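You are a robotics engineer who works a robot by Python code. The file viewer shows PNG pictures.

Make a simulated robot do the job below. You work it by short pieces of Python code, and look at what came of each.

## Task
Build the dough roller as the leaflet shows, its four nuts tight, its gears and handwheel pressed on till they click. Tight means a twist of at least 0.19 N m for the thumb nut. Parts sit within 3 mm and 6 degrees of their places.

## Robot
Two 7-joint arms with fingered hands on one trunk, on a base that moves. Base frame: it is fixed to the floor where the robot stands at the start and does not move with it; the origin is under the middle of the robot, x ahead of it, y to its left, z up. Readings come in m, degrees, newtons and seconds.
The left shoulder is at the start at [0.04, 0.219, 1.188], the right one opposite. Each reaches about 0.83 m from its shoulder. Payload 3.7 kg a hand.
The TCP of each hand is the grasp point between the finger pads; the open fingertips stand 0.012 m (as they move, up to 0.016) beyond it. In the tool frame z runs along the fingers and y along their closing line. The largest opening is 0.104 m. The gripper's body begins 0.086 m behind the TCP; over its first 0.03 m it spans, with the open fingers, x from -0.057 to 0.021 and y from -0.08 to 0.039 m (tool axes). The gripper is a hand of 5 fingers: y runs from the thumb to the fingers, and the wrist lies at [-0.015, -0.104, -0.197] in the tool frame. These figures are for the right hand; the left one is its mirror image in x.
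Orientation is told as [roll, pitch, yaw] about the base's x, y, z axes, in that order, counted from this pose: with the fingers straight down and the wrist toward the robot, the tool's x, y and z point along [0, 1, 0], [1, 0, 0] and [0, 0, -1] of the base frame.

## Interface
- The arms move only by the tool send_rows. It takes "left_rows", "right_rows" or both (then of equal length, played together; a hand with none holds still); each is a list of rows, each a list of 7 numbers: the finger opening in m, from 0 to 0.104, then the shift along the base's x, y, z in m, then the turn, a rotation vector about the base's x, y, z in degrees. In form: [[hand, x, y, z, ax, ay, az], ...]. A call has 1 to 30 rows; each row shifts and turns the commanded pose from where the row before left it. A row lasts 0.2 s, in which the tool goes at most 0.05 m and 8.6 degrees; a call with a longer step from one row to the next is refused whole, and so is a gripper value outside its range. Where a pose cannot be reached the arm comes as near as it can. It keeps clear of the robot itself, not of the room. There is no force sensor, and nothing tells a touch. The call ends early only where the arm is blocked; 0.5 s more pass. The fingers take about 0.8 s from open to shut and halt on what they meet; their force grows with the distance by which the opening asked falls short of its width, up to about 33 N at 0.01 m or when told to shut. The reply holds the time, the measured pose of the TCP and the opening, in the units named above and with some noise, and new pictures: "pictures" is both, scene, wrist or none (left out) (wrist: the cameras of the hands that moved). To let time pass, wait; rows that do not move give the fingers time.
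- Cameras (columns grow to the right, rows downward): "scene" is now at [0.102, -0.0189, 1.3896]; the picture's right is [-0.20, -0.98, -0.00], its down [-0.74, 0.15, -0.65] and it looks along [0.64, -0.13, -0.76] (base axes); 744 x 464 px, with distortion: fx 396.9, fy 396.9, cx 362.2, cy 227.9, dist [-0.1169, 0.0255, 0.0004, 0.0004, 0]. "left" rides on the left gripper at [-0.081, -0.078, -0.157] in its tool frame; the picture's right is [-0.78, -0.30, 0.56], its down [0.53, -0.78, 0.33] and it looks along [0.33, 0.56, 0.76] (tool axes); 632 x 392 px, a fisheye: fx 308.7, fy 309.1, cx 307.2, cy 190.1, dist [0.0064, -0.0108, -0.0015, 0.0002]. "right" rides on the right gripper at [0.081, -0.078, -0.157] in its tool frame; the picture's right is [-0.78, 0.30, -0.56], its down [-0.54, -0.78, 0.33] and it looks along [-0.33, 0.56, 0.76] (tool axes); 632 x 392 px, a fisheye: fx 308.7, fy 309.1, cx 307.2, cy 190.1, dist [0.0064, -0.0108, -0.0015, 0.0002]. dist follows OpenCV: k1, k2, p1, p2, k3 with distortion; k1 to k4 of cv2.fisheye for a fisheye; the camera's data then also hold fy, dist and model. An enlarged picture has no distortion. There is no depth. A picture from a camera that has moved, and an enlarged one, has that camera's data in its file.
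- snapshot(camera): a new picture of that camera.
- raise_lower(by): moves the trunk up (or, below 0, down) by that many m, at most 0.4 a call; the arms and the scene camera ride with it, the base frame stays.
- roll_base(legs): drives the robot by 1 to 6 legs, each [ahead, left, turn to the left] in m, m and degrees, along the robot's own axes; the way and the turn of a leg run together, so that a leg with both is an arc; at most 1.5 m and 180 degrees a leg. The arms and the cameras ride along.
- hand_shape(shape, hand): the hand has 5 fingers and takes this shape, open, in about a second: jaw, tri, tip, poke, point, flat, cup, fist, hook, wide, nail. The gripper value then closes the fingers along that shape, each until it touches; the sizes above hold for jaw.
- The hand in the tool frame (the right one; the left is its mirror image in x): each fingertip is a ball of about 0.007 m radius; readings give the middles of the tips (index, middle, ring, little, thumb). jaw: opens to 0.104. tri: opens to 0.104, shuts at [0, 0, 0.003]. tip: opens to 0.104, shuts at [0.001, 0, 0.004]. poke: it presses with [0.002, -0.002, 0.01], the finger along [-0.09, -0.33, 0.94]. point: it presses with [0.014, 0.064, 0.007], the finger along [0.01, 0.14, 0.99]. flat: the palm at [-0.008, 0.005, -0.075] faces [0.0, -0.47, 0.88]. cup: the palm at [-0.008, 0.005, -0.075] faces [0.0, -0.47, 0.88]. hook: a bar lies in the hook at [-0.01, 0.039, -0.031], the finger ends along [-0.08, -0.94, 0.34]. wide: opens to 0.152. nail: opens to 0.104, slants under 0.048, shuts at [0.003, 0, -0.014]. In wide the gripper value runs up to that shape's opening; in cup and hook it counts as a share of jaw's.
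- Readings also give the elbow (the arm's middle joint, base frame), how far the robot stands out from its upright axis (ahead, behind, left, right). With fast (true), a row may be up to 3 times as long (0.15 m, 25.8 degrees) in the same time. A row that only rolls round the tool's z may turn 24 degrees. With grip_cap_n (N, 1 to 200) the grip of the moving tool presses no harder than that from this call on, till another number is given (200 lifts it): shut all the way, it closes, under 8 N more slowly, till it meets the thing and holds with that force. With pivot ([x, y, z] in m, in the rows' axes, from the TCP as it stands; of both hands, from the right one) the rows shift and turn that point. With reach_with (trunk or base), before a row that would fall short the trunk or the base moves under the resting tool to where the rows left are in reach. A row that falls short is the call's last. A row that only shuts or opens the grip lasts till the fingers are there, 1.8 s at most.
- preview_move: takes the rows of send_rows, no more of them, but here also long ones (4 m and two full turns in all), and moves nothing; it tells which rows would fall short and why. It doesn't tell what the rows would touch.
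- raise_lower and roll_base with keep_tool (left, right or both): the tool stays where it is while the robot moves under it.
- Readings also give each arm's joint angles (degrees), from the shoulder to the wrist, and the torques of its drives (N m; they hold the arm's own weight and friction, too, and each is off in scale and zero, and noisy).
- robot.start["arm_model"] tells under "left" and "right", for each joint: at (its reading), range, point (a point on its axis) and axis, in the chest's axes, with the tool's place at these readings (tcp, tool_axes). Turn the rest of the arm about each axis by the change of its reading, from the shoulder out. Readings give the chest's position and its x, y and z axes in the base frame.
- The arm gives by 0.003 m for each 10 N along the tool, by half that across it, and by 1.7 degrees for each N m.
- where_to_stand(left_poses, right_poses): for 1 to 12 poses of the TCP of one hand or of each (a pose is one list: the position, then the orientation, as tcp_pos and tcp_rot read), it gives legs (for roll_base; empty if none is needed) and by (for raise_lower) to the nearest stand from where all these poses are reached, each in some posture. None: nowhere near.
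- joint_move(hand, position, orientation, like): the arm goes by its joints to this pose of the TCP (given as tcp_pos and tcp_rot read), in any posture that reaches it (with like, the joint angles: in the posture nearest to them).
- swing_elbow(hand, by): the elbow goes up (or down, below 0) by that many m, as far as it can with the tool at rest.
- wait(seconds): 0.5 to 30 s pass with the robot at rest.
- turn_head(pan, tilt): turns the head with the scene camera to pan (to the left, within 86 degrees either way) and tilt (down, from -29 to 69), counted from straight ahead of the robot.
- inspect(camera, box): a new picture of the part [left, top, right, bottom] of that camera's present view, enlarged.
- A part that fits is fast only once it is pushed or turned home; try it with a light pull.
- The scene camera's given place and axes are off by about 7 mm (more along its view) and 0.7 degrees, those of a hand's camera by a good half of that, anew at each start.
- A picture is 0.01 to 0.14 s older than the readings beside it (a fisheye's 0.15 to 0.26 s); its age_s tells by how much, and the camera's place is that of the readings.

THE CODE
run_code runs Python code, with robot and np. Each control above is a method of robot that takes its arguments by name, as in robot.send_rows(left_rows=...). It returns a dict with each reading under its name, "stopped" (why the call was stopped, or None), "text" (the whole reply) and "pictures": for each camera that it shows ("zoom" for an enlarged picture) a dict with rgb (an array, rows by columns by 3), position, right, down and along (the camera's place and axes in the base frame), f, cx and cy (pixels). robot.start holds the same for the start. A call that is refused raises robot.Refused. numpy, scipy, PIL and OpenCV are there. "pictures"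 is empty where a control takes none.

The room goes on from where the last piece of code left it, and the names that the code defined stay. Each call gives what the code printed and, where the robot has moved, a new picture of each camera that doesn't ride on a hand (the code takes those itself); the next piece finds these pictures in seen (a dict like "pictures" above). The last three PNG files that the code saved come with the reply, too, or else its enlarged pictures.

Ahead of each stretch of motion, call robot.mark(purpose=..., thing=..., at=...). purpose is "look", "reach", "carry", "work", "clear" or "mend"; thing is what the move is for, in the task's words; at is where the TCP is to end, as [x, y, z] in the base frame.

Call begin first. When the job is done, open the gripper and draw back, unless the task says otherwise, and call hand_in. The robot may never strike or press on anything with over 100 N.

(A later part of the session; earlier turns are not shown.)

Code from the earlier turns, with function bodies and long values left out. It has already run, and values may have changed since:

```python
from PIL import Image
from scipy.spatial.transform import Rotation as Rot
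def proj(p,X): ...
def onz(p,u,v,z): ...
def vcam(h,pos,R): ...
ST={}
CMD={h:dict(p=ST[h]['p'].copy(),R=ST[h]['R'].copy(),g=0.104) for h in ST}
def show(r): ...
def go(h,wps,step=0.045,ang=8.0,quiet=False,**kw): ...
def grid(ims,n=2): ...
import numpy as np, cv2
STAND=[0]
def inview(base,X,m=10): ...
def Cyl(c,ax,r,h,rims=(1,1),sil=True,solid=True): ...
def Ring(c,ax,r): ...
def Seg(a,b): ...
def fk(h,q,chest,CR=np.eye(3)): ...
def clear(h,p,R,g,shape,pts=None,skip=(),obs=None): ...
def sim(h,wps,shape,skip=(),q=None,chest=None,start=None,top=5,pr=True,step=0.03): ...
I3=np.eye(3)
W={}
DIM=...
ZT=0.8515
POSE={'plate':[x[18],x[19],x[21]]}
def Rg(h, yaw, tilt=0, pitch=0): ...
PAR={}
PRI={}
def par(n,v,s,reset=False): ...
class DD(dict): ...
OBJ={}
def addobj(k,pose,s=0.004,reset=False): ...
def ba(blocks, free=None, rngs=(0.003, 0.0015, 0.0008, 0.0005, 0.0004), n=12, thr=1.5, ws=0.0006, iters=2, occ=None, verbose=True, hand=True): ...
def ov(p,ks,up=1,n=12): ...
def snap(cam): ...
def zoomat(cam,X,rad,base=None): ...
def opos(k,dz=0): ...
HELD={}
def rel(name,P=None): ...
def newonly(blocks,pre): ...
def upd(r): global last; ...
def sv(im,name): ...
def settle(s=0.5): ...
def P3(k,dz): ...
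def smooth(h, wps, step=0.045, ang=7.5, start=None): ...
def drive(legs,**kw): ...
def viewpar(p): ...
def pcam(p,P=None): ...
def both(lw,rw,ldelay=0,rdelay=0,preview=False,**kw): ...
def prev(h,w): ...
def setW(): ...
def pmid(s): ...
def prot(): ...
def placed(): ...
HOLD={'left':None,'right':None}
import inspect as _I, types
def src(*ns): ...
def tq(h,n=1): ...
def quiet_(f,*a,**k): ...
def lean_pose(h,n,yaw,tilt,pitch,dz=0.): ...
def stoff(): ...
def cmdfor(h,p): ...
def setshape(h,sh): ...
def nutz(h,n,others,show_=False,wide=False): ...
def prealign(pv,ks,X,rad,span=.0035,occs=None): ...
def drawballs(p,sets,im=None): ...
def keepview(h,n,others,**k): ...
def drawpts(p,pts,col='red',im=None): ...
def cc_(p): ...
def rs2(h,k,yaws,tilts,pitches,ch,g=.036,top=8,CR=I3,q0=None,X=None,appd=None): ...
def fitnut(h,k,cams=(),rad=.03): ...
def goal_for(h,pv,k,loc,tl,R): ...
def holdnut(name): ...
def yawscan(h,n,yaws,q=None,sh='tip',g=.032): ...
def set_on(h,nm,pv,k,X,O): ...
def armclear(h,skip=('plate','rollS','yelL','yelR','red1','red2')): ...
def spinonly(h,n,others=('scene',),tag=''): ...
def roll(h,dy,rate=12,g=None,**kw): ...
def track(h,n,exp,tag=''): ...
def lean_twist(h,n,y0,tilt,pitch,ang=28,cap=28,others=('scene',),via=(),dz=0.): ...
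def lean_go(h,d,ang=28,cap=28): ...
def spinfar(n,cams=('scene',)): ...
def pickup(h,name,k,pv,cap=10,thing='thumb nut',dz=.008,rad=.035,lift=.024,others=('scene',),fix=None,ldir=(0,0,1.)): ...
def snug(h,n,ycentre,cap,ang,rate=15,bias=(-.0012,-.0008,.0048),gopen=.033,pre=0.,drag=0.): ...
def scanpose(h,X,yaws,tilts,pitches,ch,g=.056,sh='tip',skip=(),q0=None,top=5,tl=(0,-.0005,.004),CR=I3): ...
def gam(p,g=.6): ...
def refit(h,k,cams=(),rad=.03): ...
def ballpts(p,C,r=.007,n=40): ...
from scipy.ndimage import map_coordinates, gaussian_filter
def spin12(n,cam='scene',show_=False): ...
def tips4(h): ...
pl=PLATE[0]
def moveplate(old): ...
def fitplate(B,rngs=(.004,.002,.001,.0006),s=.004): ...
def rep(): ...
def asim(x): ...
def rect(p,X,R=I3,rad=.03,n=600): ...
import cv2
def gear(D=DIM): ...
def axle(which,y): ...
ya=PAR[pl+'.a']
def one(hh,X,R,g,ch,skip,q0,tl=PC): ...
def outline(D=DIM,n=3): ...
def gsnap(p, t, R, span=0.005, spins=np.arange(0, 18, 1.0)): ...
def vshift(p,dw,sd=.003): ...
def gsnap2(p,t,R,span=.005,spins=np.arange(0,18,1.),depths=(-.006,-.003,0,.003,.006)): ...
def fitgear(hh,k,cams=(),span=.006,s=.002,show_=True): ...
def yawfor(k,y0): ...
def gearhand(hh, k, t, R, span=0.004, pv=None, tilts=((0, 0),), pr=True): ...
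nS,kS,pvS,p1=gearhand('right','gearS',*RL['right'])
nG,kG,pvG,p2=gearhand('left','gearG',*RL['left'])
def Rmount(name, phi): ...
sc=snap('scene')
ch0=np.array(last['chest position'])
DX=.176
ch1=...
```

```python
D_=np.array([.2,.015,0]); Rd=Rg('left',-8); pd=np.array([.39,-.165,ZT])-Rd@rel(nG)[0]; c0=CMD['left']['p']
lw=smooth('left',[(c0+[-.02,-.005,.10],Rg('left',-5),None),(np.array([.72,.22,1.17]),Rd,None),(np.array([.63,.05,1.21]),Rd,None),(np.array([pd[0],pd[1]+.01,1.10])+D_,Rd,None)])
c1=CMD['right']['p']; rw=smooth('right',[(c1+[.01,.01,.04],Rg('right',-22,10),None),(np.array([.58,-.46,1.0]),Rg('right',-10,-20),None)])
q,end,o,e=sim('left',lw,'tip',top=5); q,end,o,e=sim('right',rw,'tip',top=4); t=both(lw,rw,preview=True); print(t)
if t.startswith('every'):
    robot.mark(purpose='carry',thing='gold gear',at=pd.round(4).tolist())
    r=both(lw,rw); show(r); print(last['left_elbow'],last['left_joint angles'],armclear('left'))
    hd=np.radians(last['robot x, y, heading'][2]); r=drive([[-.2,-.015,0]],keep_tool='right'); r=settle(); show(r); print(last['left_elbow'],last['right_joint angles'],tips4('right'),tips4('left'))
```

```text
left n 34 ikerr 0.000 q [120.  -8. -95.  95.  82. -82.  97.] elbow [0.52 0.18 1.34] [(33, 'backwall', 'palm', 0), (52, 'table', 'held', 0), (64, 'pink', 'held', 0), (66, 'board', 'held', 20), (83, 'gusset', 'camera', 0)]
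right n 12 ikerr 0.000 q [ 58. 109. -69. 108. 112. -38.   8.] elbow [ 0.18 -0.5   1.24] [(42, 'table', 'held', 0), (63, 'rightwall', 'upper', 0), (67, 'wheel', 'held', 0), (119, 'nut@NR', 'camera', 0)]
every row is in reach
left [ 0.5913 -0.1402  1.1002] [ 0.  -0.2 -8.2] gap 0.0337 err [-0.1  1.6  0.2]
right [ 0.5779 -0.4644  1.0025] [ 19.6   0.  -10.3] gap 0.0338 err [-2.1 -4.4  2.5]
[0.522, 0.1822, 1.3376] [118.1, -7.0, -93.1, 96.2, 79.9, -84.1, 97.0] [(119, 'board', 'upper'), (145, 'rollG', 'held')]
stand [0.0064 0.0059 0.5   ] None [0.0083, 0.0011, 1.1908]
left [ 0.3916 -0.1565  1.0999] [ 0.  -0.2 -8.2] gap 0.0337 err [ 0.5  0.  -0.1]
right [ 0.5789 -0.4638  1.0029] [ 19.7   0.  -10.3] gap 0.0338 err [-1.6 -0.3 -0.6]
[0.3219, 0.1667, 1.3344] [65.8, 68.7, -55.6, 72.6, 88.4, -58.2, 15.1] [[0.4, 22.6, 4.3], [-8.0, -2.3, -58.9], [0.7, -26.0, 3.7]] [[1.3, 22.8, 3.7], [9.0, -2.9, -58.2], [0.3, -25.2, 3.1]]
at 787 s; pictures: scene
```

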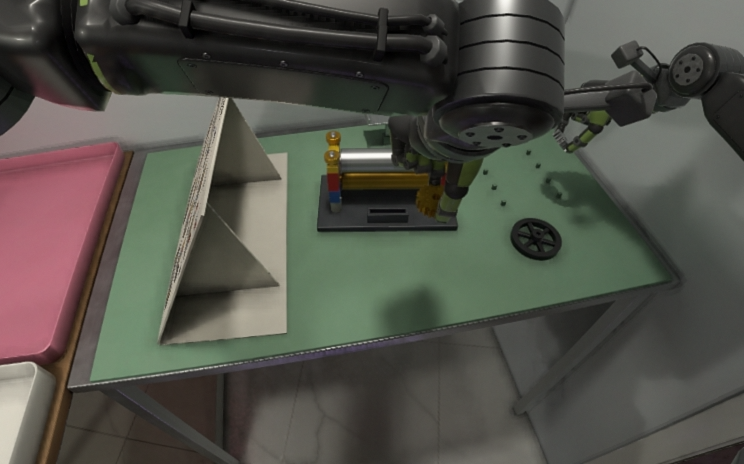

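```python
def fitstand(cams=('scene','left','right'),rngs=(.008,.005,.003,.0015,.0008,.0005)):
    B={c:snap(c) for c in cams}; nb=[]; ps=[]
    for c,b in B.items():
        for X_,rad,k in((opos(pl,.02),.15,pl),(pmid('L')-[0,0,.005],.05,'studs'),(pmid('R')-[0,0,.005],.05,'studs')):
            if not inview(b,X_,3): continue
            p=zoomat(c,X_,rad,b); p['occ']=placed()+[W['board']]; p['ks']=[k]; nb.append((p,k)); ps.append(p)
    s=f'st{STAND[0]}'; ba(nb,free=lambda m:m.startswith(s),rngs=rngs[:3],verbose=False,n=8); ba(nb,free=newonly(nb,[]),rngs=rngs[3:],verbose=False,n=8)
    print([(s_[0][:5],s_[1][0],s_[2],s_[3]) for s_ in ba.stats if s_[2]]); print([round(PAR[s+q]*1000,2) for q in('.x','.y','.h')])
    sv(grid([np.asarray(Image.fromarray(ov(p,p['ks'],n=6)).resize((520,int(520*p['rgb'].shape[0]/p['rgb'].shape[1])))) for p in ps],3),'a.png'); return ps
print([round(PAR['st2'+q]*1000,2) for q in('.x','.y','.h')]); ps=fitstand()
```

```text
[-0.52, 0.63, 2.14]
[('plate', 's', 162, 0.2), ('studs', 's', 52, 0.13), ('plate', 'l', 164, 0.31), ('studs', 'l', 54, 0.04), ('plate', 'r', 144, 0.48), ('studs', 'r', 54, 0.16)]
[-0.39, 0.04, 1.12]
at 787 s; pictures: a.png
```

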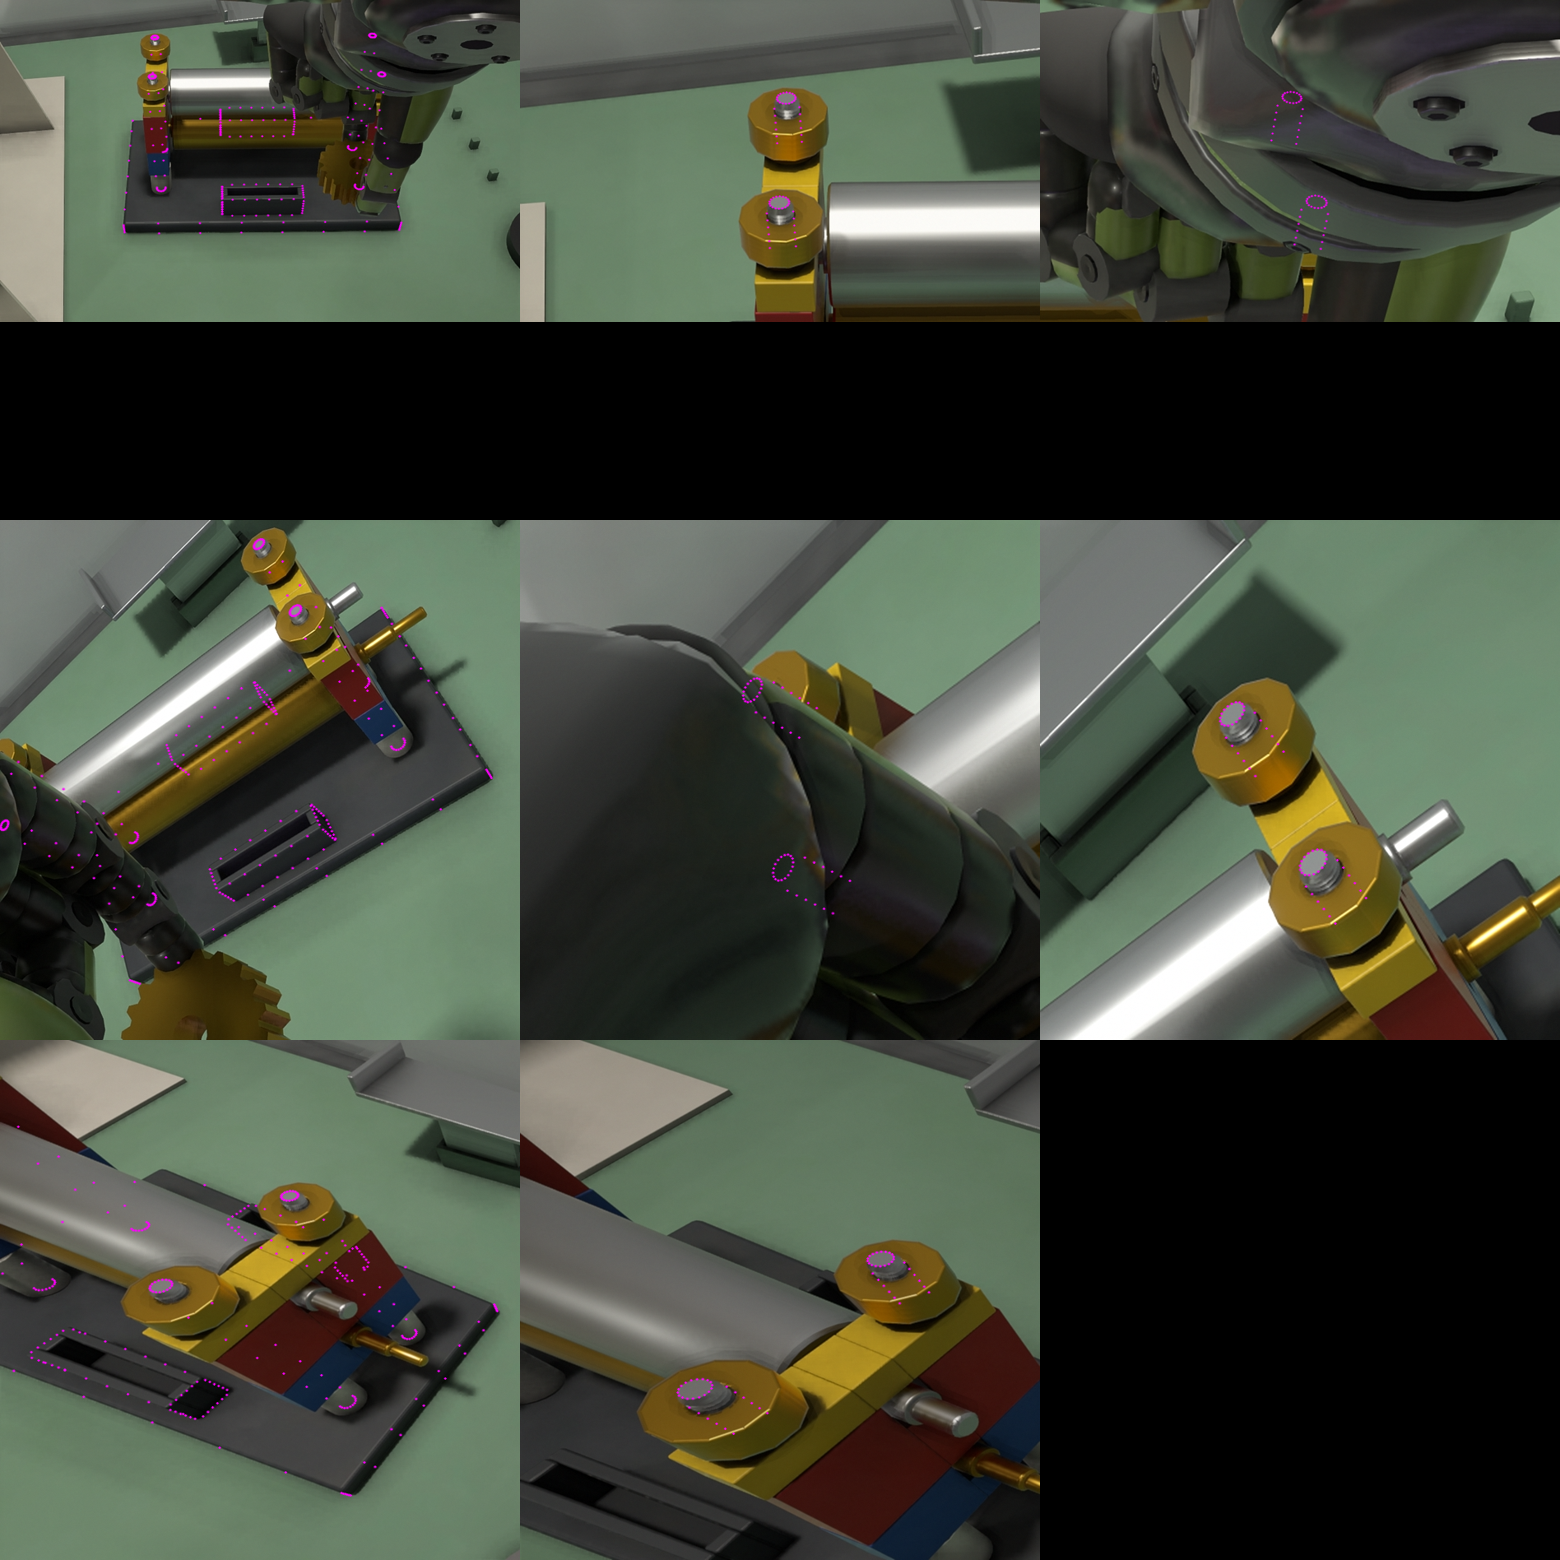

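```python
def axend(kind,D=DIM):
    def c(a,b,r,rims): return Cyl([0,(a+b)/2,0],1,r,abs(b-a)/2,rims=rims)
    e=D['y2'] if kind=='G' else D['y2s']; P_=[c(-.1012,-D['y1'],D['ra'],(1,0)),c(-D['y1'],-e,D['rg'],(1,0))]
    if kind=='G': P_.append(c(-D['y2'],-D['y3'],D['rw'],(1,0)))
    return P_
def mkaxle(wh):
    name='ax'+wh; _,t,R=OBJ['p_roll'+wh][0](PAR); o=prot().T@(t-opos(pl))
    for i in range(3): par(f'{name}.t{i}',o[i],(.0005,.001,.0005)[i],True)
    def f(P):
        D=DD(P); pr=axend(wh,D); f.used=D.used; _,tp_,Rp=OBJ[pl][0](P); return (pr,tp_+Rp@np.array([P[f'{name}.t{i}'] for i in range(3)]),Rp)
    f(PAR); OBJ[name]=(f,[f'{name}.t{i}' for i in range(3)]+['d.'+u for u in f.used]+[pl+q for q in('.x','.y','.a')]); print(name,o*1000)
mkaxle('G'); mkaxle('S')
def axle(wh,y): _,t,R=OBJ['ax'+wh][0](PAR); return t+R@np.array([0,y,0])
B={c:snap(c) for c in('left','right')}; nb=[]; ps=[]
oc=[W[q] for q in W if q in POSE and len(POSE[q])>3 and not q.startswith('roll')]
for c,b in B.items():
    for X_,rad,ks_ in((axle('S',-.112),.018,['axS']),(axle('G',-.12),.025,['axG']),(pmid('R')-[0,0,.005],.05,['studs']),(pmid('R')-[0,0,.05],.06,['p_red2','p_blue2','p_yelR']),(opos(pl,.02),.15,[pl])):
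        p=zoomat(c,X_,rad,b); p['ks']=ks_; ps.append(p)
        for k in ks_:
            q=dict(p); q['occ']=[W[w] for w in W if w in POSE and len(POSE[w])>3 and 'p_'+w!=k and not(k.startswith('ax') and w=='roll'+k[2])]; nb.append((q,k))
fr=newonly(nb,['axG.','axS.','p_red2.t','p_blue2.t','p_yelR.t']); ba(nb,free=fr,rngs=(.002,.0012,.0006,.0004),n=10)
print([(k,np.round([PAR[f'{k}.t{i}']*1000 for i in range(3)],2)) for k in('axG','axS')],[(q,(prot().T@(OBJ['p_'+q][0](PAR)[1]-opos(pl))*1000).round(2)) for q in('red2','blue2','yelR')])
sv(grid([ov(gam(p),p['ks'],n=10) for p in ps if p['ks'][0].startswith('ax')],2),'a.png')
```

```text
axG [ 1.0922 -0.8306 64.7839]
axS [  0.4017   0.0619 106.8453]
[('axS', 'left', 87, 0.1), ('axG', 'left', 143, 0.11), ('studs', 'left', 68, 0.04), ('p_red2', 'left', 77, 0.16), ('p_blue2', 'left', 78, 0.16), ('p_yelR', 'left', 57, 0.08), ('plate3', 'left', 205, 0.3), ('axS', 'right', 88, 0.17), ('axG', 'right', 129, 0.18), ('studs', 'right', 68, 0.13), ('p_red2', 'right', 80, 0.14), ('p_blue2', 'right', 81, 0.09), ('p_yelR', 'right', 78, 0.1), ('plate3', 'right', 185, 0.46)]
[('axG', array([ 1.02, -0.96, 64.83])), ('axS', array([  0.56,  -0.74, 106.2 ]))] [('red2', array([  0.61, -92.52,  72.09])), ('blue2', array([  0.42, -92.63,  44.2 ])), ('yelR', array([ -0.81, -92.36, 113.46]))]
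at 787 s; pictures: a.png
```

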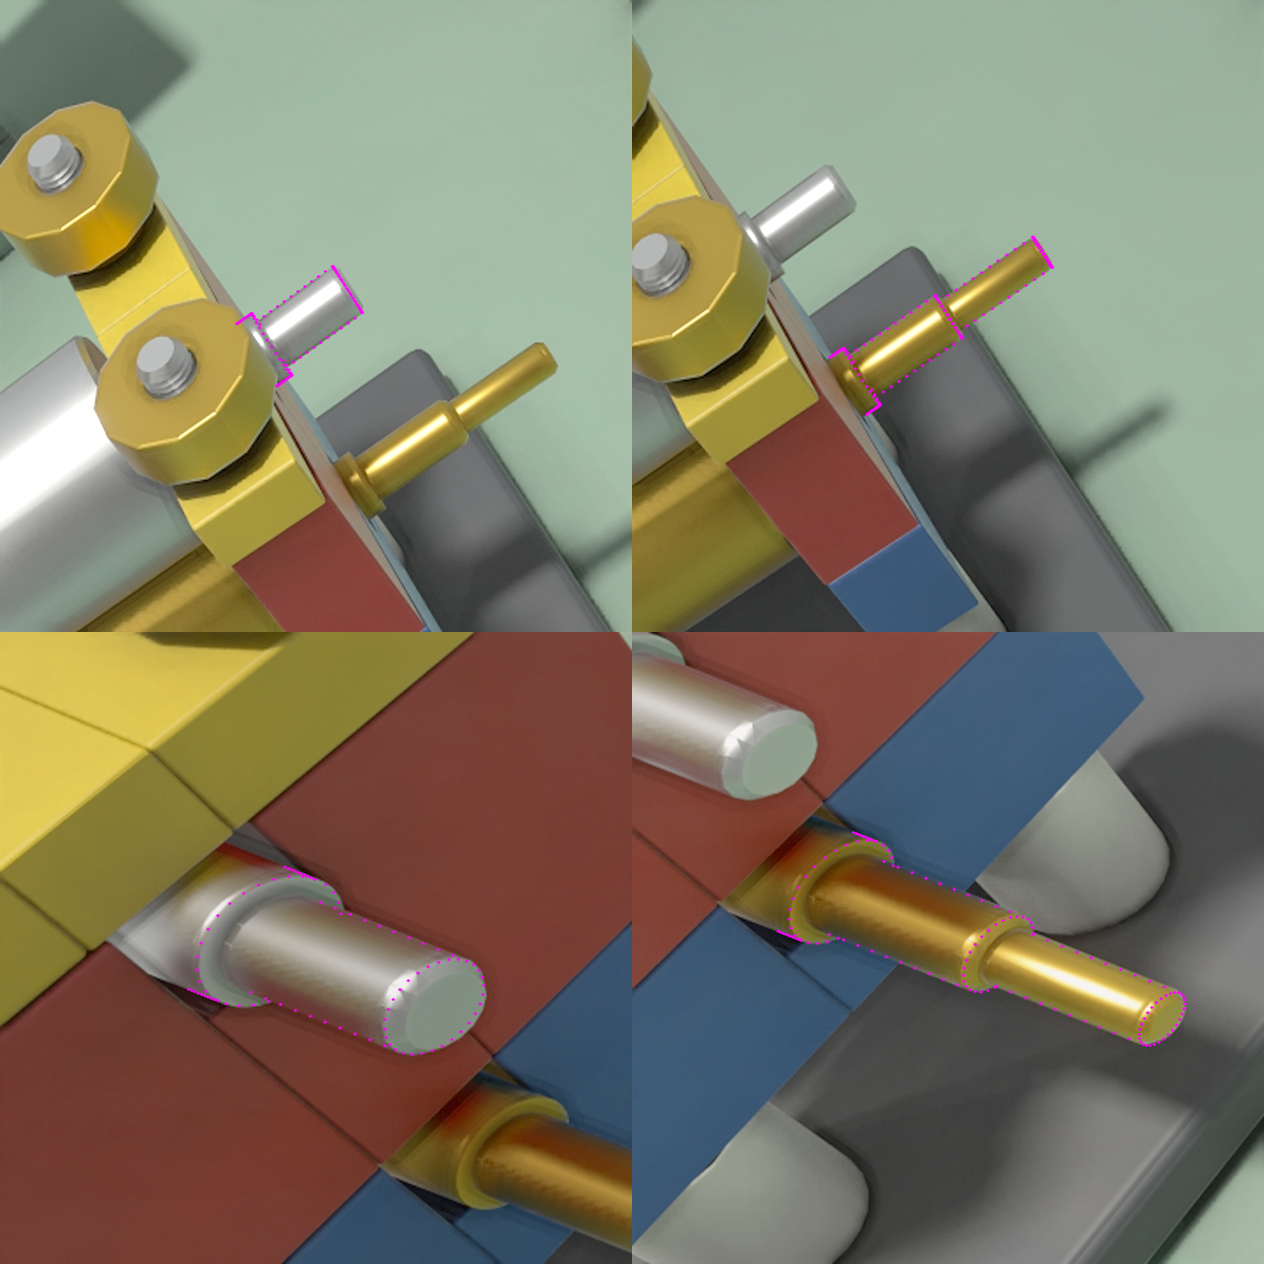

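```python
PHI=28; RM=Rmount(nS,PHI); tS=rel(nS)[0]; ey=prot()[:,1]
pH=axle('S',-.1193-.015)-RM@tS-stoff(); c1=CMD['right']['p']
rw=smooth('right',[(np.array([.575,-.40,.995]),Rot.from_rotvec(ey*np.radians(12)).as_matrix()@Rg('right',ya,-48),None),(pH-ey*.02+[0,0,.003],RM,None)])+[(pH,RM,None,.012)]
Rd=Rg('left',-8); pd=np.array([.39,-.165,ZT])-Rd@rel(nG)[0]-stoff()
lw=smooth('left',[(pd+[0,.002,.06],Rd,None)],step=.04)+[(pd+[0,0,.012],Rd,None,.02)]
q,end,o,e=sim('left',lw,'tip',top=3); q,end,o,e=sim('right',rw,'tip',top=4); t=both(lw,rw,preview=True); print(t)
if t.startswith('every'):
    robot.mark(purpose='carry',thing='gears',at=pH.round(4).tolist())
    r=both(lw,rw); r=settle(); show(r); print(last['left_elbow'],last['left_joint angles'],armclear('left'),last['right_joint angles'],tips4('right'))
```

```text
left n 12 ikerr 0.000 q [  96.  -16. -116.   93.   57.  -73.  114.] elbow [0.35 0.12 1.22] [(11, 'table', 'held', 11), (24, 'board', 'forearm', 11), (119, 'plate', 'index', 11)]
right n 17 ikerr 0.000 q [ 52.  57. -51.  65. 122. -55.  34.] elbow [ 0.2  -0.47  1.09] [(18, 'rollG', 'held', 16), (18, 'rollS', 'held', 16), (32, 'red2', 'held', 16), (32, 'yelR', 'held', 16)]
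every row is in reach
left [ 0.3928 -0.1653  0.8814] [ 0.  -0.2 -8.2] gap 0.0347 err [ 1.7  0.9 -0.7]
right [ 0.593  -0.3057  0.9624] [ 69.   28.2 -10.2] gap 0.0337 err [-1.5  0.3 -1.6]
[0.3382, 0.1531, 1.0835] [70.4, -9.0, -94.0, 94.2, 33.4, -93.8, 94.1] [(-7, 'board', 'forearm'), (10, 'table', 'held')] [52.8, 57.4, -52.4, 65.9, 122.4, -54.4, 34.3] [[0.4, 22.6, 4.3], [-8.0, -2.3, -58.9], [0.7, -26.0, 3.7]]
at 791 s; pictures: scene
```

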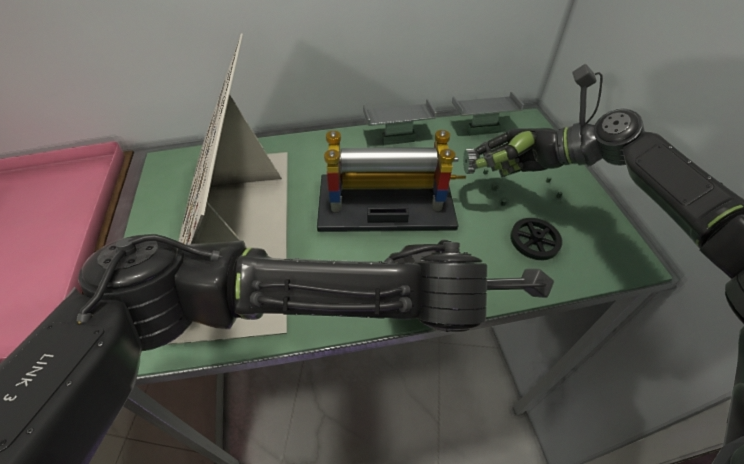

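```python
B={c:snap(c) for c in('scene','right','left')}; b=W['board']; cor_=[b[1]+b[2]@np.array([x,0,z]) for x in(-.208,.217) for z in(0,-.308)]; print(np.round(cor_,3))
edge=[cor_[0]+(cor_[1]-cor_[0])*u for u in np.linspace(0,1,25)]+[cor_[0]+(cor_[2]-cor_[0])*u for u in np.linspace(0,1,25)]
ims=[]
for c in B:
    X_=np.array([.385,.10,1.07])
    if inview(B[c],X_,3): z=zoomat(c,X_,.12,B[c]); ims.append(np.asarray(drawpts(z,edge,im=Image.fromarray(gam(z)['rgb']))))
ims.append(B['right']['rgb']); sv(grid(ims,2),'a.png'); print(tq('left')); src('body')
pts=fk('left',np.array(last['left_joint angles']),np.array(last['chest position']),I3)[2]; print(np.round(pts,3))
```

```text
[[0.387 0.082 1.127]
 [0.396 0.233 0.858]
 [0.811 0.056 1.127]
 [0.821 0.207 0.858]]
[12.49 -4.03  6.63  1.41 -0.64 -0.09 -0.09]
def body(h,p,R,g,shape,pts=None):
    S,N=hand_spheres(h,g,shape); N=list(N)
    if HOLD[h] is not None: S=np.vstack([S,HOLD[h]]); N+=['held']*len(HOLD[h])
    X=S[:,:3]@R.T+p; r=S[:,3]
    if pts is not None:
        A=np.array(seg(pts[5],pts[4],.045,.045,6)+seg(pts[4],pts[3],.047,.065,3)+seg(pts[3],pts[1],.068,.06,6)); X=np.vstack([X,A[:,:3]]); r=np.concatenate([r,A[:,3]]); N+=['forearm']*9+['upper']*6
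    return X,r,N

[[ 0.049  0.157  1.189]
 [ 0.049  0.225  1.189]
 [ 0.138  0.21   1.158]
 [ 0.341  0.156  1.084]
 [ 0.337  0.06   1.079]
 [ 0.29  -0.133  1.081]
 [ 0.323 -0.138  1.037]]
at 791 s; pictures: a.png
```

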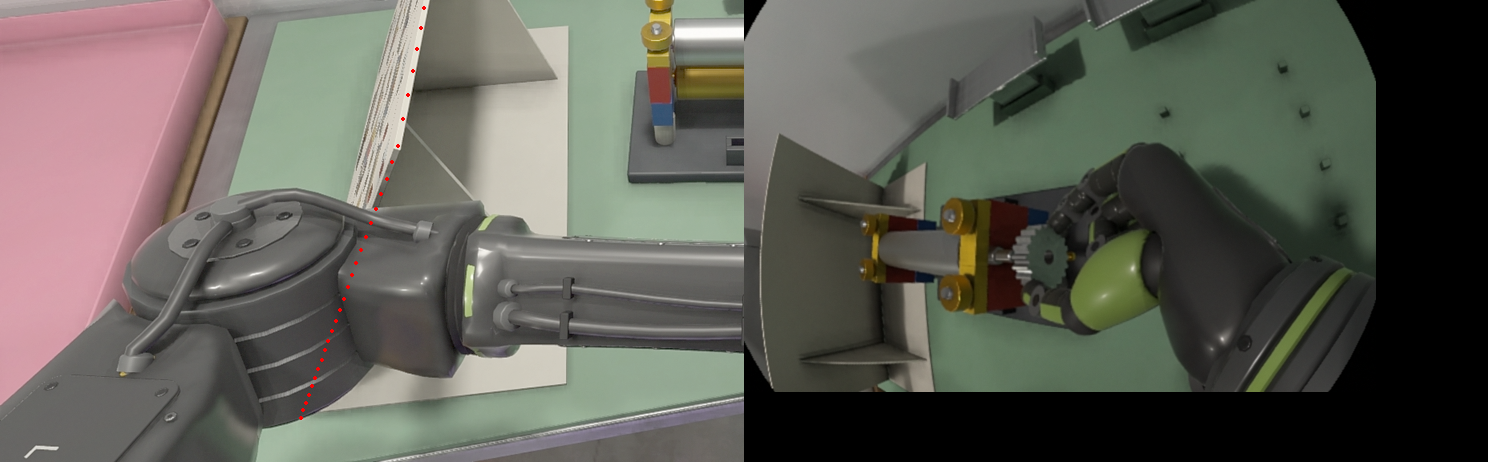

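```python
T0=tq('left'); r=go('left',[(pd+[-.002,0,-.002],Rd,None,.005)],quiet=True); r=settle(); print((ST['left']['p']-CMD['left']['p'])*1000,tq('left')-T0,tips4('left'))
nG2,kG,pvG,p2=gearhand('left','gearG',*rel(nG)); _,t,R=OBJ[kG][0](PAR); print('gear at',t,'height',(t[2]-ZT)*1000,np.degrees(R[:2,2]))
sv(Image.fromarray(gam(zoomat('left',t,.05,pvG))['rgb']),'a.png')
```

```text
[0.3207 1.2466 3.7908] [-2.07 -0.23 -1.58 -0.11  0.61 -0.02 -0.05] [[0.1, 23.1, 2.8], [9.0, -2.9, -58.2], [0.2, -24.3, 3.0]]
left snap 0.71 [(147, 0.04)] centre in tool [ 2.3  -1.7   6.33] axis [0.07 0.37] moved [ 0.67 -0.1  -1.57] [ 0.3  0.2 -1.2]
gear at [ 0.3893 -0.1628  0.8573] height 1.1064184201273752 [0.1147 0.0177]
at 792 s; pictures: scene, a.png
```

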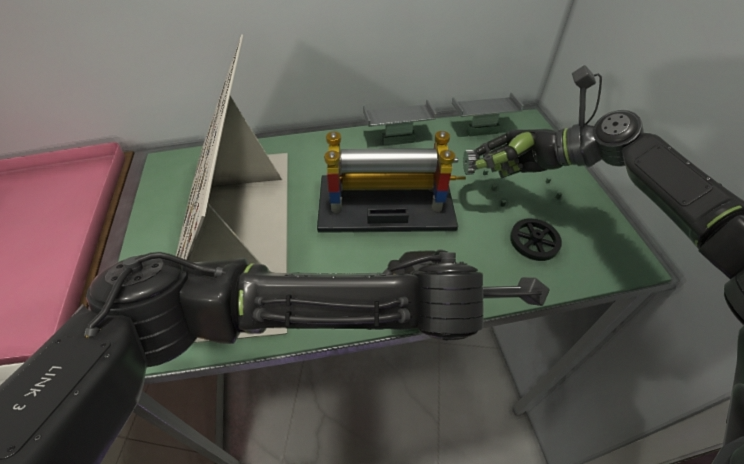

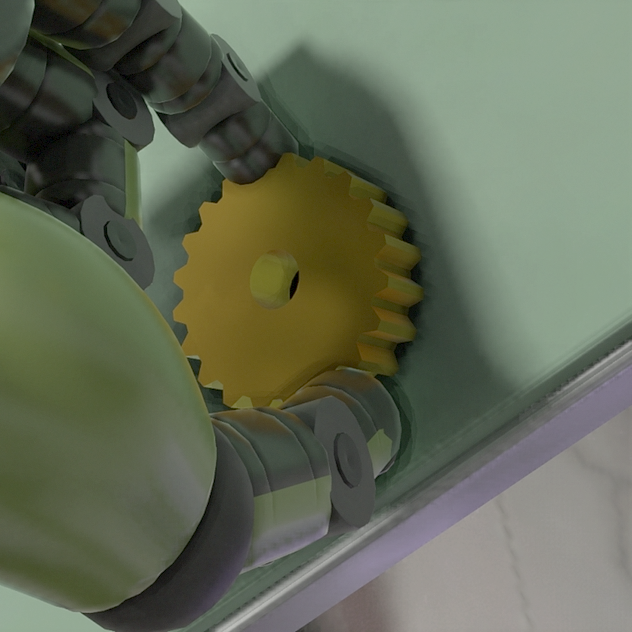

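```python
POSE['gearG']=[t[0],t[1],np.degrees(np.arctan2(R[1,0],R[0,0]))%18]; addobj('gearG',POSE['gearG'],.003,True); setW(); HOLD['left']=None; c0=CMD['left']['p']
Rp=Rg('left',-14,0,18); pp=c0+[.012,0,.06]; v=vcam('left',pp,Rp); print(proj(v,axle('S',-.12)),proj(v,axle('G',-.13)))
w=[(c0+[0,0,.004],None,.056),(c0+[0,0,.022],None,None,.012)]+smooth('left',[(pp,Rp,.056)],start=dict(p=c0+[0,0,.022],R=CMD['left']['R'],g=.056))
q,end,o,e=sim('left',w,'tip',top=4); t_=prev('left',w); print(t_)
if t_.startswith('every'):
    robot.mark(purpose='clear',thing='gold gear',at=pp.round(4).tolist())
    r=go('left',[(None,None,.056)],quiet=True); r=go('left',w[1:],quiet=True); r=settle(); print(armclear('left'),last['left_elbow'])
    B={c:snap(c) for c in('scene','right','left')}; X_=axle('S',-.125); sv(grid([Image.fromarray(gam(zoomat(c,X_,.04,B[c]))['rgb']) for c in B]+[B['left']['rgb']],2),'a.png')
```

```text
[309.386   48.6471] [338.4004  69.6269]
left n 8 ikerr 0.000 q [ 73.  -7. -98. 104.  17. -97.  96.] elbow [0.35 0.16 1.1 ] [(-4, 'board', 'upper', 1), (4, 'table', 'indextip', 0), (9, 'gearG', 'thumbtip', 0), (73, 'gusset', 'upper', 6)]
every row is in reach
[(2, 'board', 'upper'), (42, 'gearG', 'thumbtip')] [0.3358, 0.166, 1.0717]
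at 796 s; pictures: scene, a.png
```

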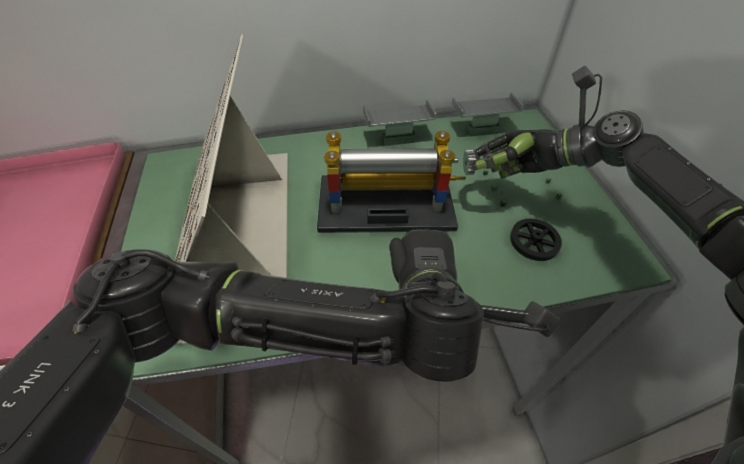

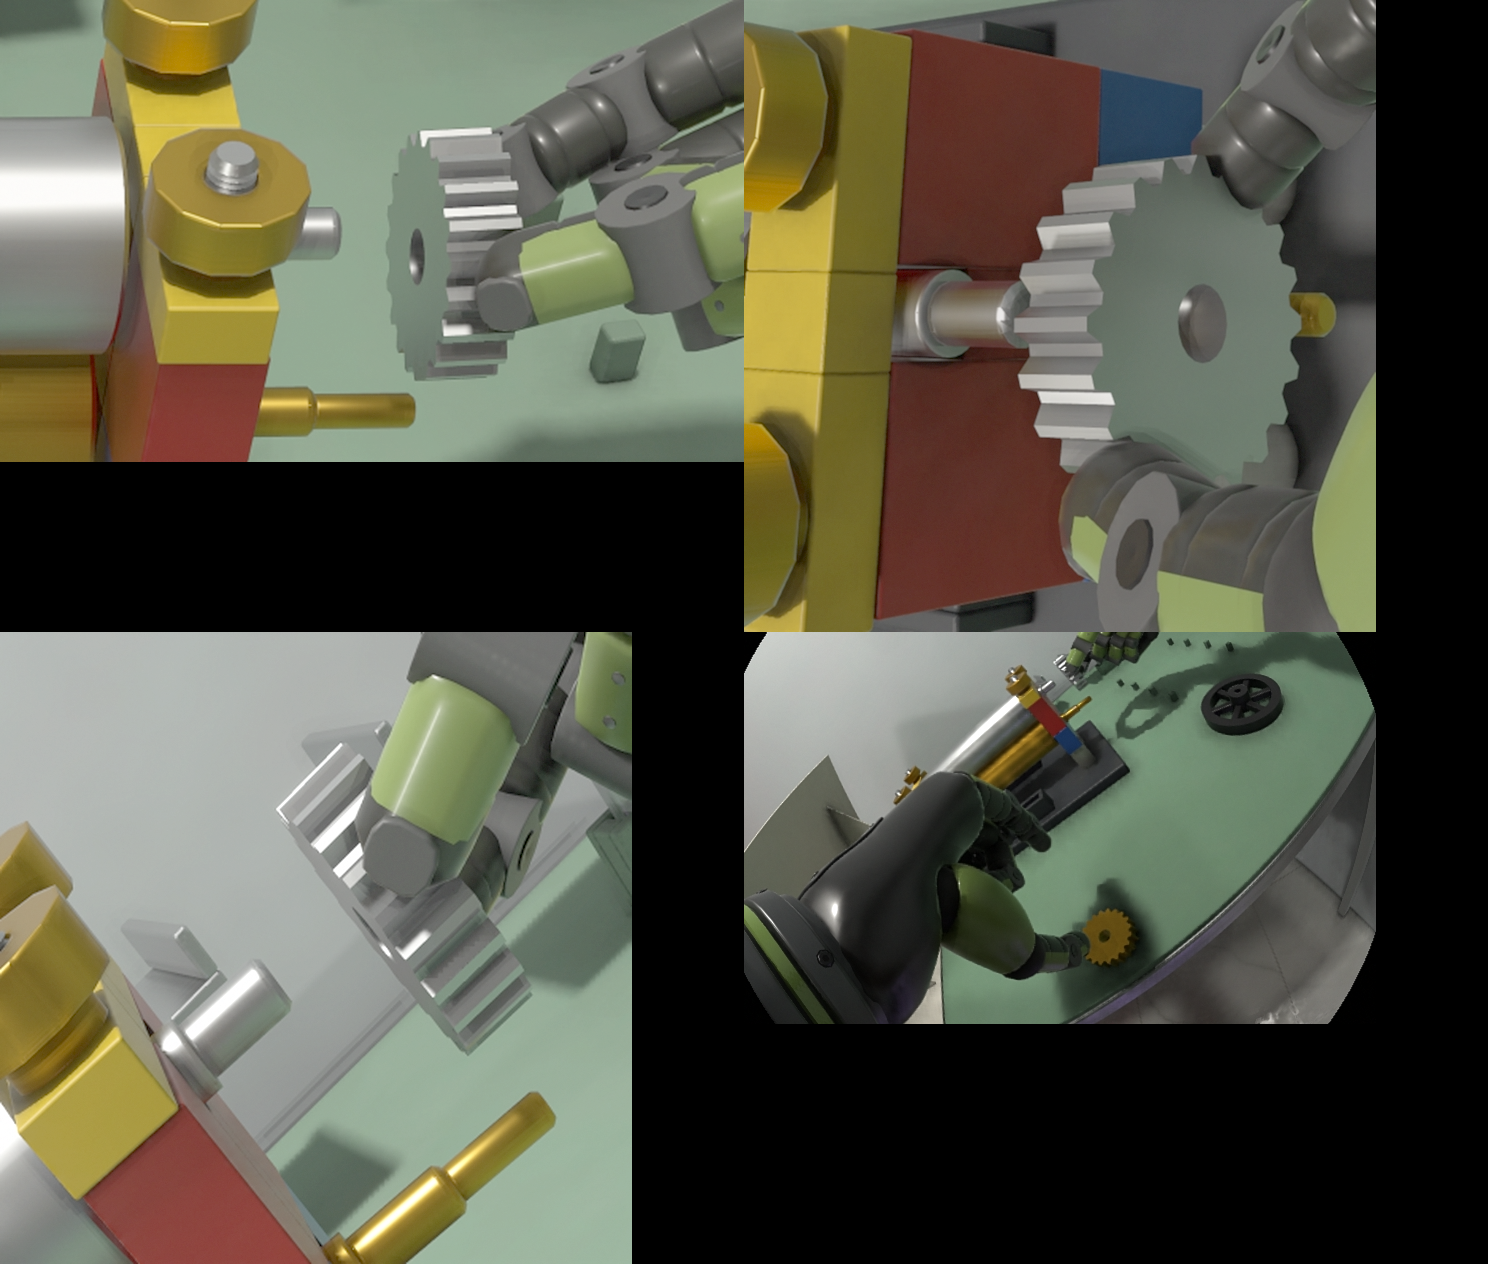

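```python
def gear(D=DIM):
    t=D['gt']; Rt,Rr=D['gR'],D['gq']; P_=[Cyl([0,0,t/2],2,Rr+.0008,t/2-.0003,rims=(0,0),sil=False)]; pt=lambda r,a,z:[r*np.cos(np.radians(a)),r*np.sin(np.radians(a)),z]
    for z in(t,0.):
        P_.append(Ring([0,0,z],2,D['gh']))
        for i in range(20):
            a=18*i; P_+=[Seg(pt(Rt,a-2.3,z),pt(Rt,a+2.3,z)),Seg(pt(Rr+.0009,a-4.8,z),pt(Rt,a-2.3,z)),Seg(pt(Rt,a+2.3,z),pt(Rr+.0009,a+4.8,z))]
    return P_
FRAME=['p_red2','p_blue2','p_yelR']
def occs(k,extra=()): return [W[w] for w in W if w in POSE and len(POSE[w])>3 and 'p_'+w!=k and w!=k and not(k.startswith('ax') and w=='roll'+k[2])]+list(extra)
def machviews(B,extra=(),more=()):
    nb=[]; ps=[]
    for c,b in B.items():
        for X_,rad,ks_ in((axle('S',-.112)*.5+axle('G',-.118)*.5,.042,['axS','axG']),(pmid('R')-[0,0,.04],.062,FRAME+['studs']+list(more)),(opos(pl,.02),.15,[pl])):
            if not inview(b,X_,3): continue
            p=zoomat(c,X_,rad,b); p['ks']=ks_; ps.append(p)
            for k in ks_: q=dict(p); q['occ']=occs(k,extra); nb.append((q,k))
    return nb,ps
def mstatus(hh,name,wh,cams=('scene','left'),wide=False,rad=.036,gearfit=True,freeplate=False,pr=True,refit=None):
    B={c:snap(c) for c in(hh,)+tuple(cams)}; k0=HELD[name]['k']; old=rel(name)
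    if k0.startswith('gear'): name,kk,pv,p=gearhand(hh,k0,*old,pv=B[hh],pr=False)
    else: name,kk,pv,p=refit(hh,k0,*old,pv=B[hh])
    if wide: quiet_(prealign,pv,['ax'+wh]+FRAME+['studs'],pmid('R')-[0,0,.035],.055)
    for c in B:
        for m in viewpar(B[c])[:3]: PRI[m]=(0.,.003 if c!='scene' else .001)
    nb,ps=machviews(B,[OBJ[kk][0](PAR)]); vs=lambda m:m.startswith('v(') and newonly(nb,[])(m); o0=[PAR[pl+q] for q in('.x','.y','.a')]
    for w_ in'GS':
        for i,sd in enumerate((.0004,.001,.0003)): PRI[f'ax{w_}.t{i}']=(PAR[f'ax{w_}.t{i}'],sd)
    if freeplate:
        for q,sd in(('.x',.002),('.y',.002),('.a',.5)): PRI[pl+q]=(PAR[pl+q],sd)
        nbp=[b for b in nb if b[1] in(pl,'studs') and b[0]['cam']!=hh]; ba(nbp,free=lambda m:m.startswith(pl+'.'),rngs=(.003,.0015,.0008),verbose=False,n=8); print('plate moved',np.round((np.array([PAR[pl+q] for q in('.x','.y','.a')])-o0)*[1000,1000,1],2)); moveplate(o0)
    ba(nb,free=vs,rngs=(.003,.0015,.0008),verbose=False,n=6); pg=[]
    for c in B:
        if c==hh: pg.append(p); p['occ']=occs(''); continue
        if inview(B[c],opos(kk,.006),3): q=zoomat(c,opos(kk,.006),rad,B[c]); q['ks']=[kk]; q['occ']=occs(''); pg.append(q)
    for i in range(3): PRI[f'{name}.t{i}']=(PAR[f'{name}.t{i}'],.001); PRI[f'{name}.r{i}']=(PAR[f'{name}.r{i}'],.02)
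    nb2=nb+[(q,kk) for q in pg]; ba(nb2,free=lambda m:vs(m) or m.startswith((name+'.','axG.','axS.')),rngs=(.0008,.0005,.0004),verbose=False,n=4)
    _,t,R=OBJ[kk][0](PAR); o=prot().T@(t-axle(wh,0)); zz=prot().T@R[:,2]; xx=prot().T@R[:,0]; res=dict(name=name,kk=kk,pv=pv,off=o,tilt=np.degrees([zz[0],zz[2]]),spin=np.degrees(np.arctan2(xx[0],xx[2])),ps=pg,slip=(rel(name)[0]-old[0]),B=B)
    if pr:
        print([(s[0][:6],s[1][0],s[2],s[3]) for s in ba.stats if s[2] and s[0][:2] in('ge','ax','wh')])
    print('inner face at',(o*1000).round(2),'tilt x,z',res['tilt'].round(2),'spin',round(res['spin']%18,1),'slip',(res['slip']*1000).round(2),'axle y',[round(PAR[f'ax{w_}.t1']*1000,2) for w_ in'GS'],'err',(prot().T@(ST[hh]['p']-CMD[hh]['p'])*1000).round(1))
    return res
def showm(res,wh): sv(grid([ov(gam(p),[res['kk'],'ax'+wh],n=3) for p in res['ps']],2),'a.png')
res=mstatus('right',nS,'S',wide=True); showm(res,'S')
```

```text
prealign 0.18 [ 1.8 -1.6  0.3 -0.   0.2  0.3]
[('axS', 'r', 30, 0.13), ('axG', 'r', 13, 0.13), ('axS', 's', 11, 0.15), ('axG', 's', 27, 0.08), ('axS', 'l', 32, 0.13), ('axG', 'l', 53, 0.07), ('gearS_', 'r', 270, 0.04), ('gearS_', 's', 100, 0.18), ('gearS_', 'l', 134, 0.12)]
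inner face at [  -1.14 -135.37   -2.89] tilt x,z [1.34 1.52] spin 17.5 slip [-0.47  0.17 -0.09] axle y [-0.78, -0.65] err [-1.7  0.9 -1.4]
at 796 s; pictures: a.png
```

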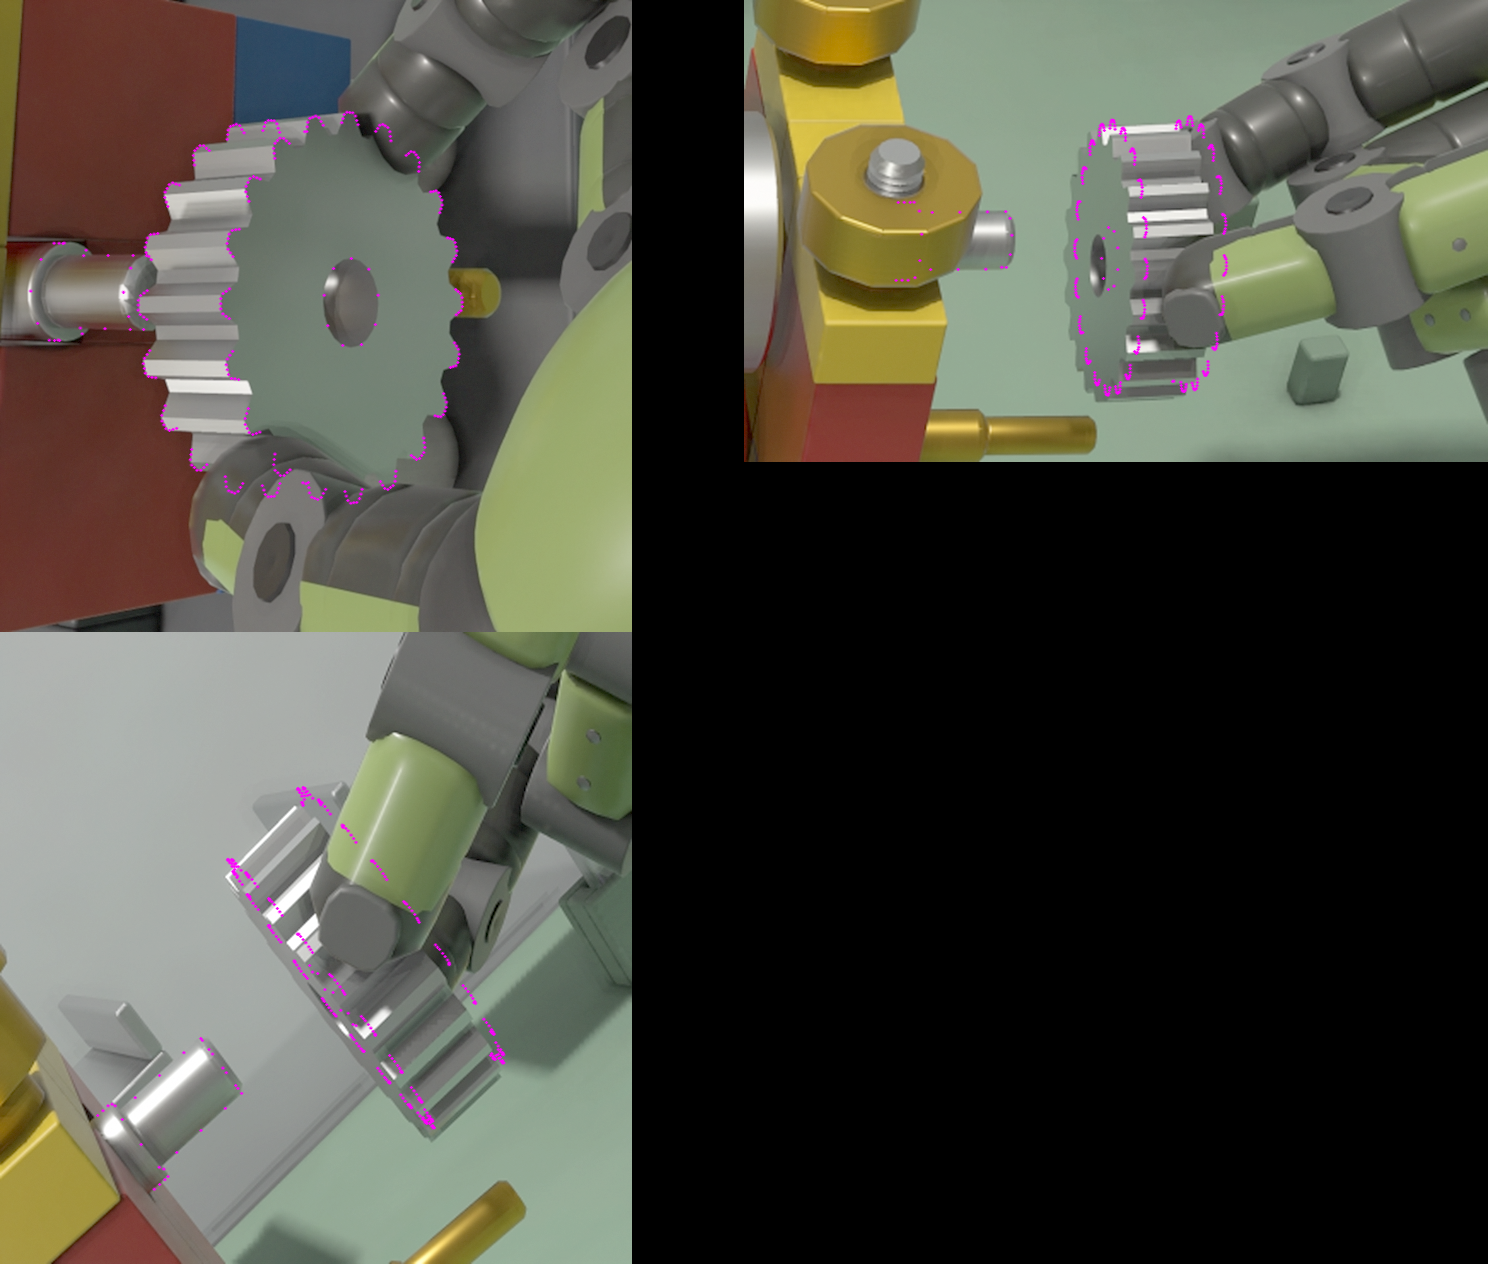

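```python
def escore(p,t,R,scale=1.):
    if 'grad' not in p:
        im=cv2.GaussianBlur(np.log(p['rgb'].astype('f4')+15),(0,0),1.3); p['grad']=(cv2.Sobel(im,cv2.CV_32F,1,0),cv2.Sobel(im,cv2.CV_32F,0,1))
    c=cc_(p); pts,nr=outline(n=2); tg=np.stack([-nr[:,1],nr[:,0]],1); v=R.T@(c['position']-t); S=0; N=0
    for z in(0.,DIM['gt']):
        front=(v[2]>0)==(z>0); m=np.ones(len(pts),bool) if front else ((pts@v[:2]>0)&(np.linalg.norm(pts,axis=1)>.01))
        A=t+np.c_[pts[m]*scale,np.full(m.sum(),z*scale)]@R.T; uv=np.array(proj(c,A)); d=np.array(proj(c,A+np.c_[tg[m],np.zeros(m.sum())]@R.T*1e-4))-uv; L=np.linalg.norm(d,axis=1); d/=L[:,None]+1e-12
        g=[np.stack([map_coordinates(G[...,ch],[uv[:,1],uv[:,0]],order=1,mode='constant') for ch in range(3)],1) for G in p['grad']]
        val=np.minimum(np.linalg.norm(-g[0]*d[:,1:2]+g[1]*d[:,0:1],axis=1),.7); S+=(val*L).sum(); N+=L.sum()
    return S/N
def depthscan(res,dds=np.arange(-.004,.0041,.00025)):
    _,t,R=OBJ[res['kk']][0](PAR); cpos=pcam(res['ps'][0])['position']; D0=np.linalg.norm(t-cpos); los=(t-cpos)/D0
    S=np.array([[escore(p,t+los*dd,R,1+dd/D0) for dd in dds] for p in res['ps'][1:]]); return dds,S,los,D0
dds,S,los,D0=depthscan(res); print(np.round(S,2)); print([dds[s.argmax()]*1000 for s in S],D0)
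```

```text
[[0.19 0.19 0.2  0.2  0.19 0.19 0.19 0.17 0.16 0.15 0.14 0.15 0.16 0.16 0.17 0.17 0.16 0.16 0.16 0.18 0.2  0.22 0.25 0.34 0.48 0.53 0.49 0.39 0.23
  0.16 0.15 0.14 0.14]
 [0.16 0.15 0.15 0.14 0.15 0.16 0.16 0.16 0.18 0.19 0.18 0.18 0.17 0.16 0.19 0.2  0.2  0.21 0.2  0.21 0.23 0.22 0.25 0.39 0.52 0.52 0.4  0.26 0.21
  0.24 0.23 0.22 0.21]]
[np.float64(2.2500000000000053), np.float64(2.2500000000000053)] 0.20362131372186842
at 796 s; pictures: none, as the robot has not moved
```

```python
_,t,R=OBJ[res['kk']][0](PAR)
for p in res['ps'][1:]:
    out=[]
    for sc_ in(.99,.995,1.,1.005,1.01,1.015,1.02):
        best=max((escore(p,t+los*dd+np.array([0,0,dz]),R,sc_),dd,dz) for dd in np.arange(.0016,.003,.0002) for dz in(-.0004,-.0002,0,.0002,.0004)); out.append((sc_,round(best[0],3),round(best[1]*1000,1),best[2]*1000))
    print(p['cam'],out)
print([round(PAR[m]*1000,2) for m in viewpar(res['pv'])[:6]])
```

```text
scene [(0.99, np.float64(0.531), np.float64(2.4), 0.4), (0.995, np.float64(0.536), np.float64(2.4), 0.4), (1.0, np.float64(0.54), np.float64(2.4), 0.4), (1.005, np.float64(0.541), np.float64(2.4), 0.2), (1.01, np.float64(0.544), np.float64(2.4), 0.4), (1.015, np.float64(0.54), np.float64(2.4), 0.4), (1.02, np.float64(0.53), np.float64(2.4), 0.4)]
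left [(0.99, np.float64(0.524), np.float64(2.2), 0.4), (0.995, np.float64(0.534), np.float64(2.2), 0.4), (1.0, np.float64(0.542), np.float64(2.2), 0.4), (1.005, np.float64(0.545), np.float64(2.2), 0.4), (1.01, np.float64(0.547), np.float64(2.2), 0.2), (1.015, np.float64(0.542), np.float64(2.2), 0.2), (1.02, np.float64(0.529), np.float64(2.2), 0.2)]
[1.55, -1.68, 0.23, -0.26, 1.82, -0.28]
at 796 s; pictures: none, as the robot has not moved
```

```python
for m,v in(('gR',.0214),('gq',.01893),('gh',.00488),('gt',.01205)): DIM[m]=v; par('d.'+m,v,.0001,True)
_s=_I.getsource(mstatus).replace("    for i in range(3): PRI[f'{name}.t{i}']","""    if k0.startswith('gear') and len(pg)>1:
        dds,S,los,D0=depthscan(dict(kk=kk,ps=pg),np.arange(-.003,.0031,.0002)); dd=dds[S.sum(0).argmax()]; tp,tR=toolpose(pv)
        if pr: print('depth',round(dd*1000,1),[round(dds[s.argmax()]*1000,1) for s in S],S.max(1).round(2))
        if S.sum(0).max()/len(S)>.3:
            for i in range(3): PAR[f'{name}.t{i}']+=(tR.T@los*dd)[i]
    for i in range(3): PRI[f'{name}.t{i}']""").replace("PRI[f'{name}.t{i}']=(PAR[f'{name}.t{i}'],.001)","PRI[f'{name}.t{i}']=(PAR[f'{name}.t{i}'],.0003)")
exec(_s); MS_SRC=_s
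res=mstatus('right',res['name'],'S',wide=True); showm(res,'S')
```

```text
prealign 0.17 [ 1.8 -1.6  0.2 -0.1  0.2  0.3]
depth 0.0 [np.float64(0.0), np.float64(0.0)] [0.52 0.54]
[('axS', 'r', 30, 0.14), ('axG', 'r', 13, 0.09), ('axS', 's', 11, 0.09), ('axG', 's', 27, 0.09), ('axS', 'l', 32, 0.13), ('axG', 'l', 53, 0.08), ('gearS_', 'r', 274, 0.04), ('gearS_', 's', 325, 0.06), ('gearS_', 'l', 320, 0.04)]
inner face at [  -1.09 -134.01   -4.51] tilt x,z [1.38 1.82] spin 17.6 slip [-0.87  0.78  1.69] axle y [-0.74, -0.61] err [-1.7  0.9 -1.4]
at 796 s; pictures: a.png
```

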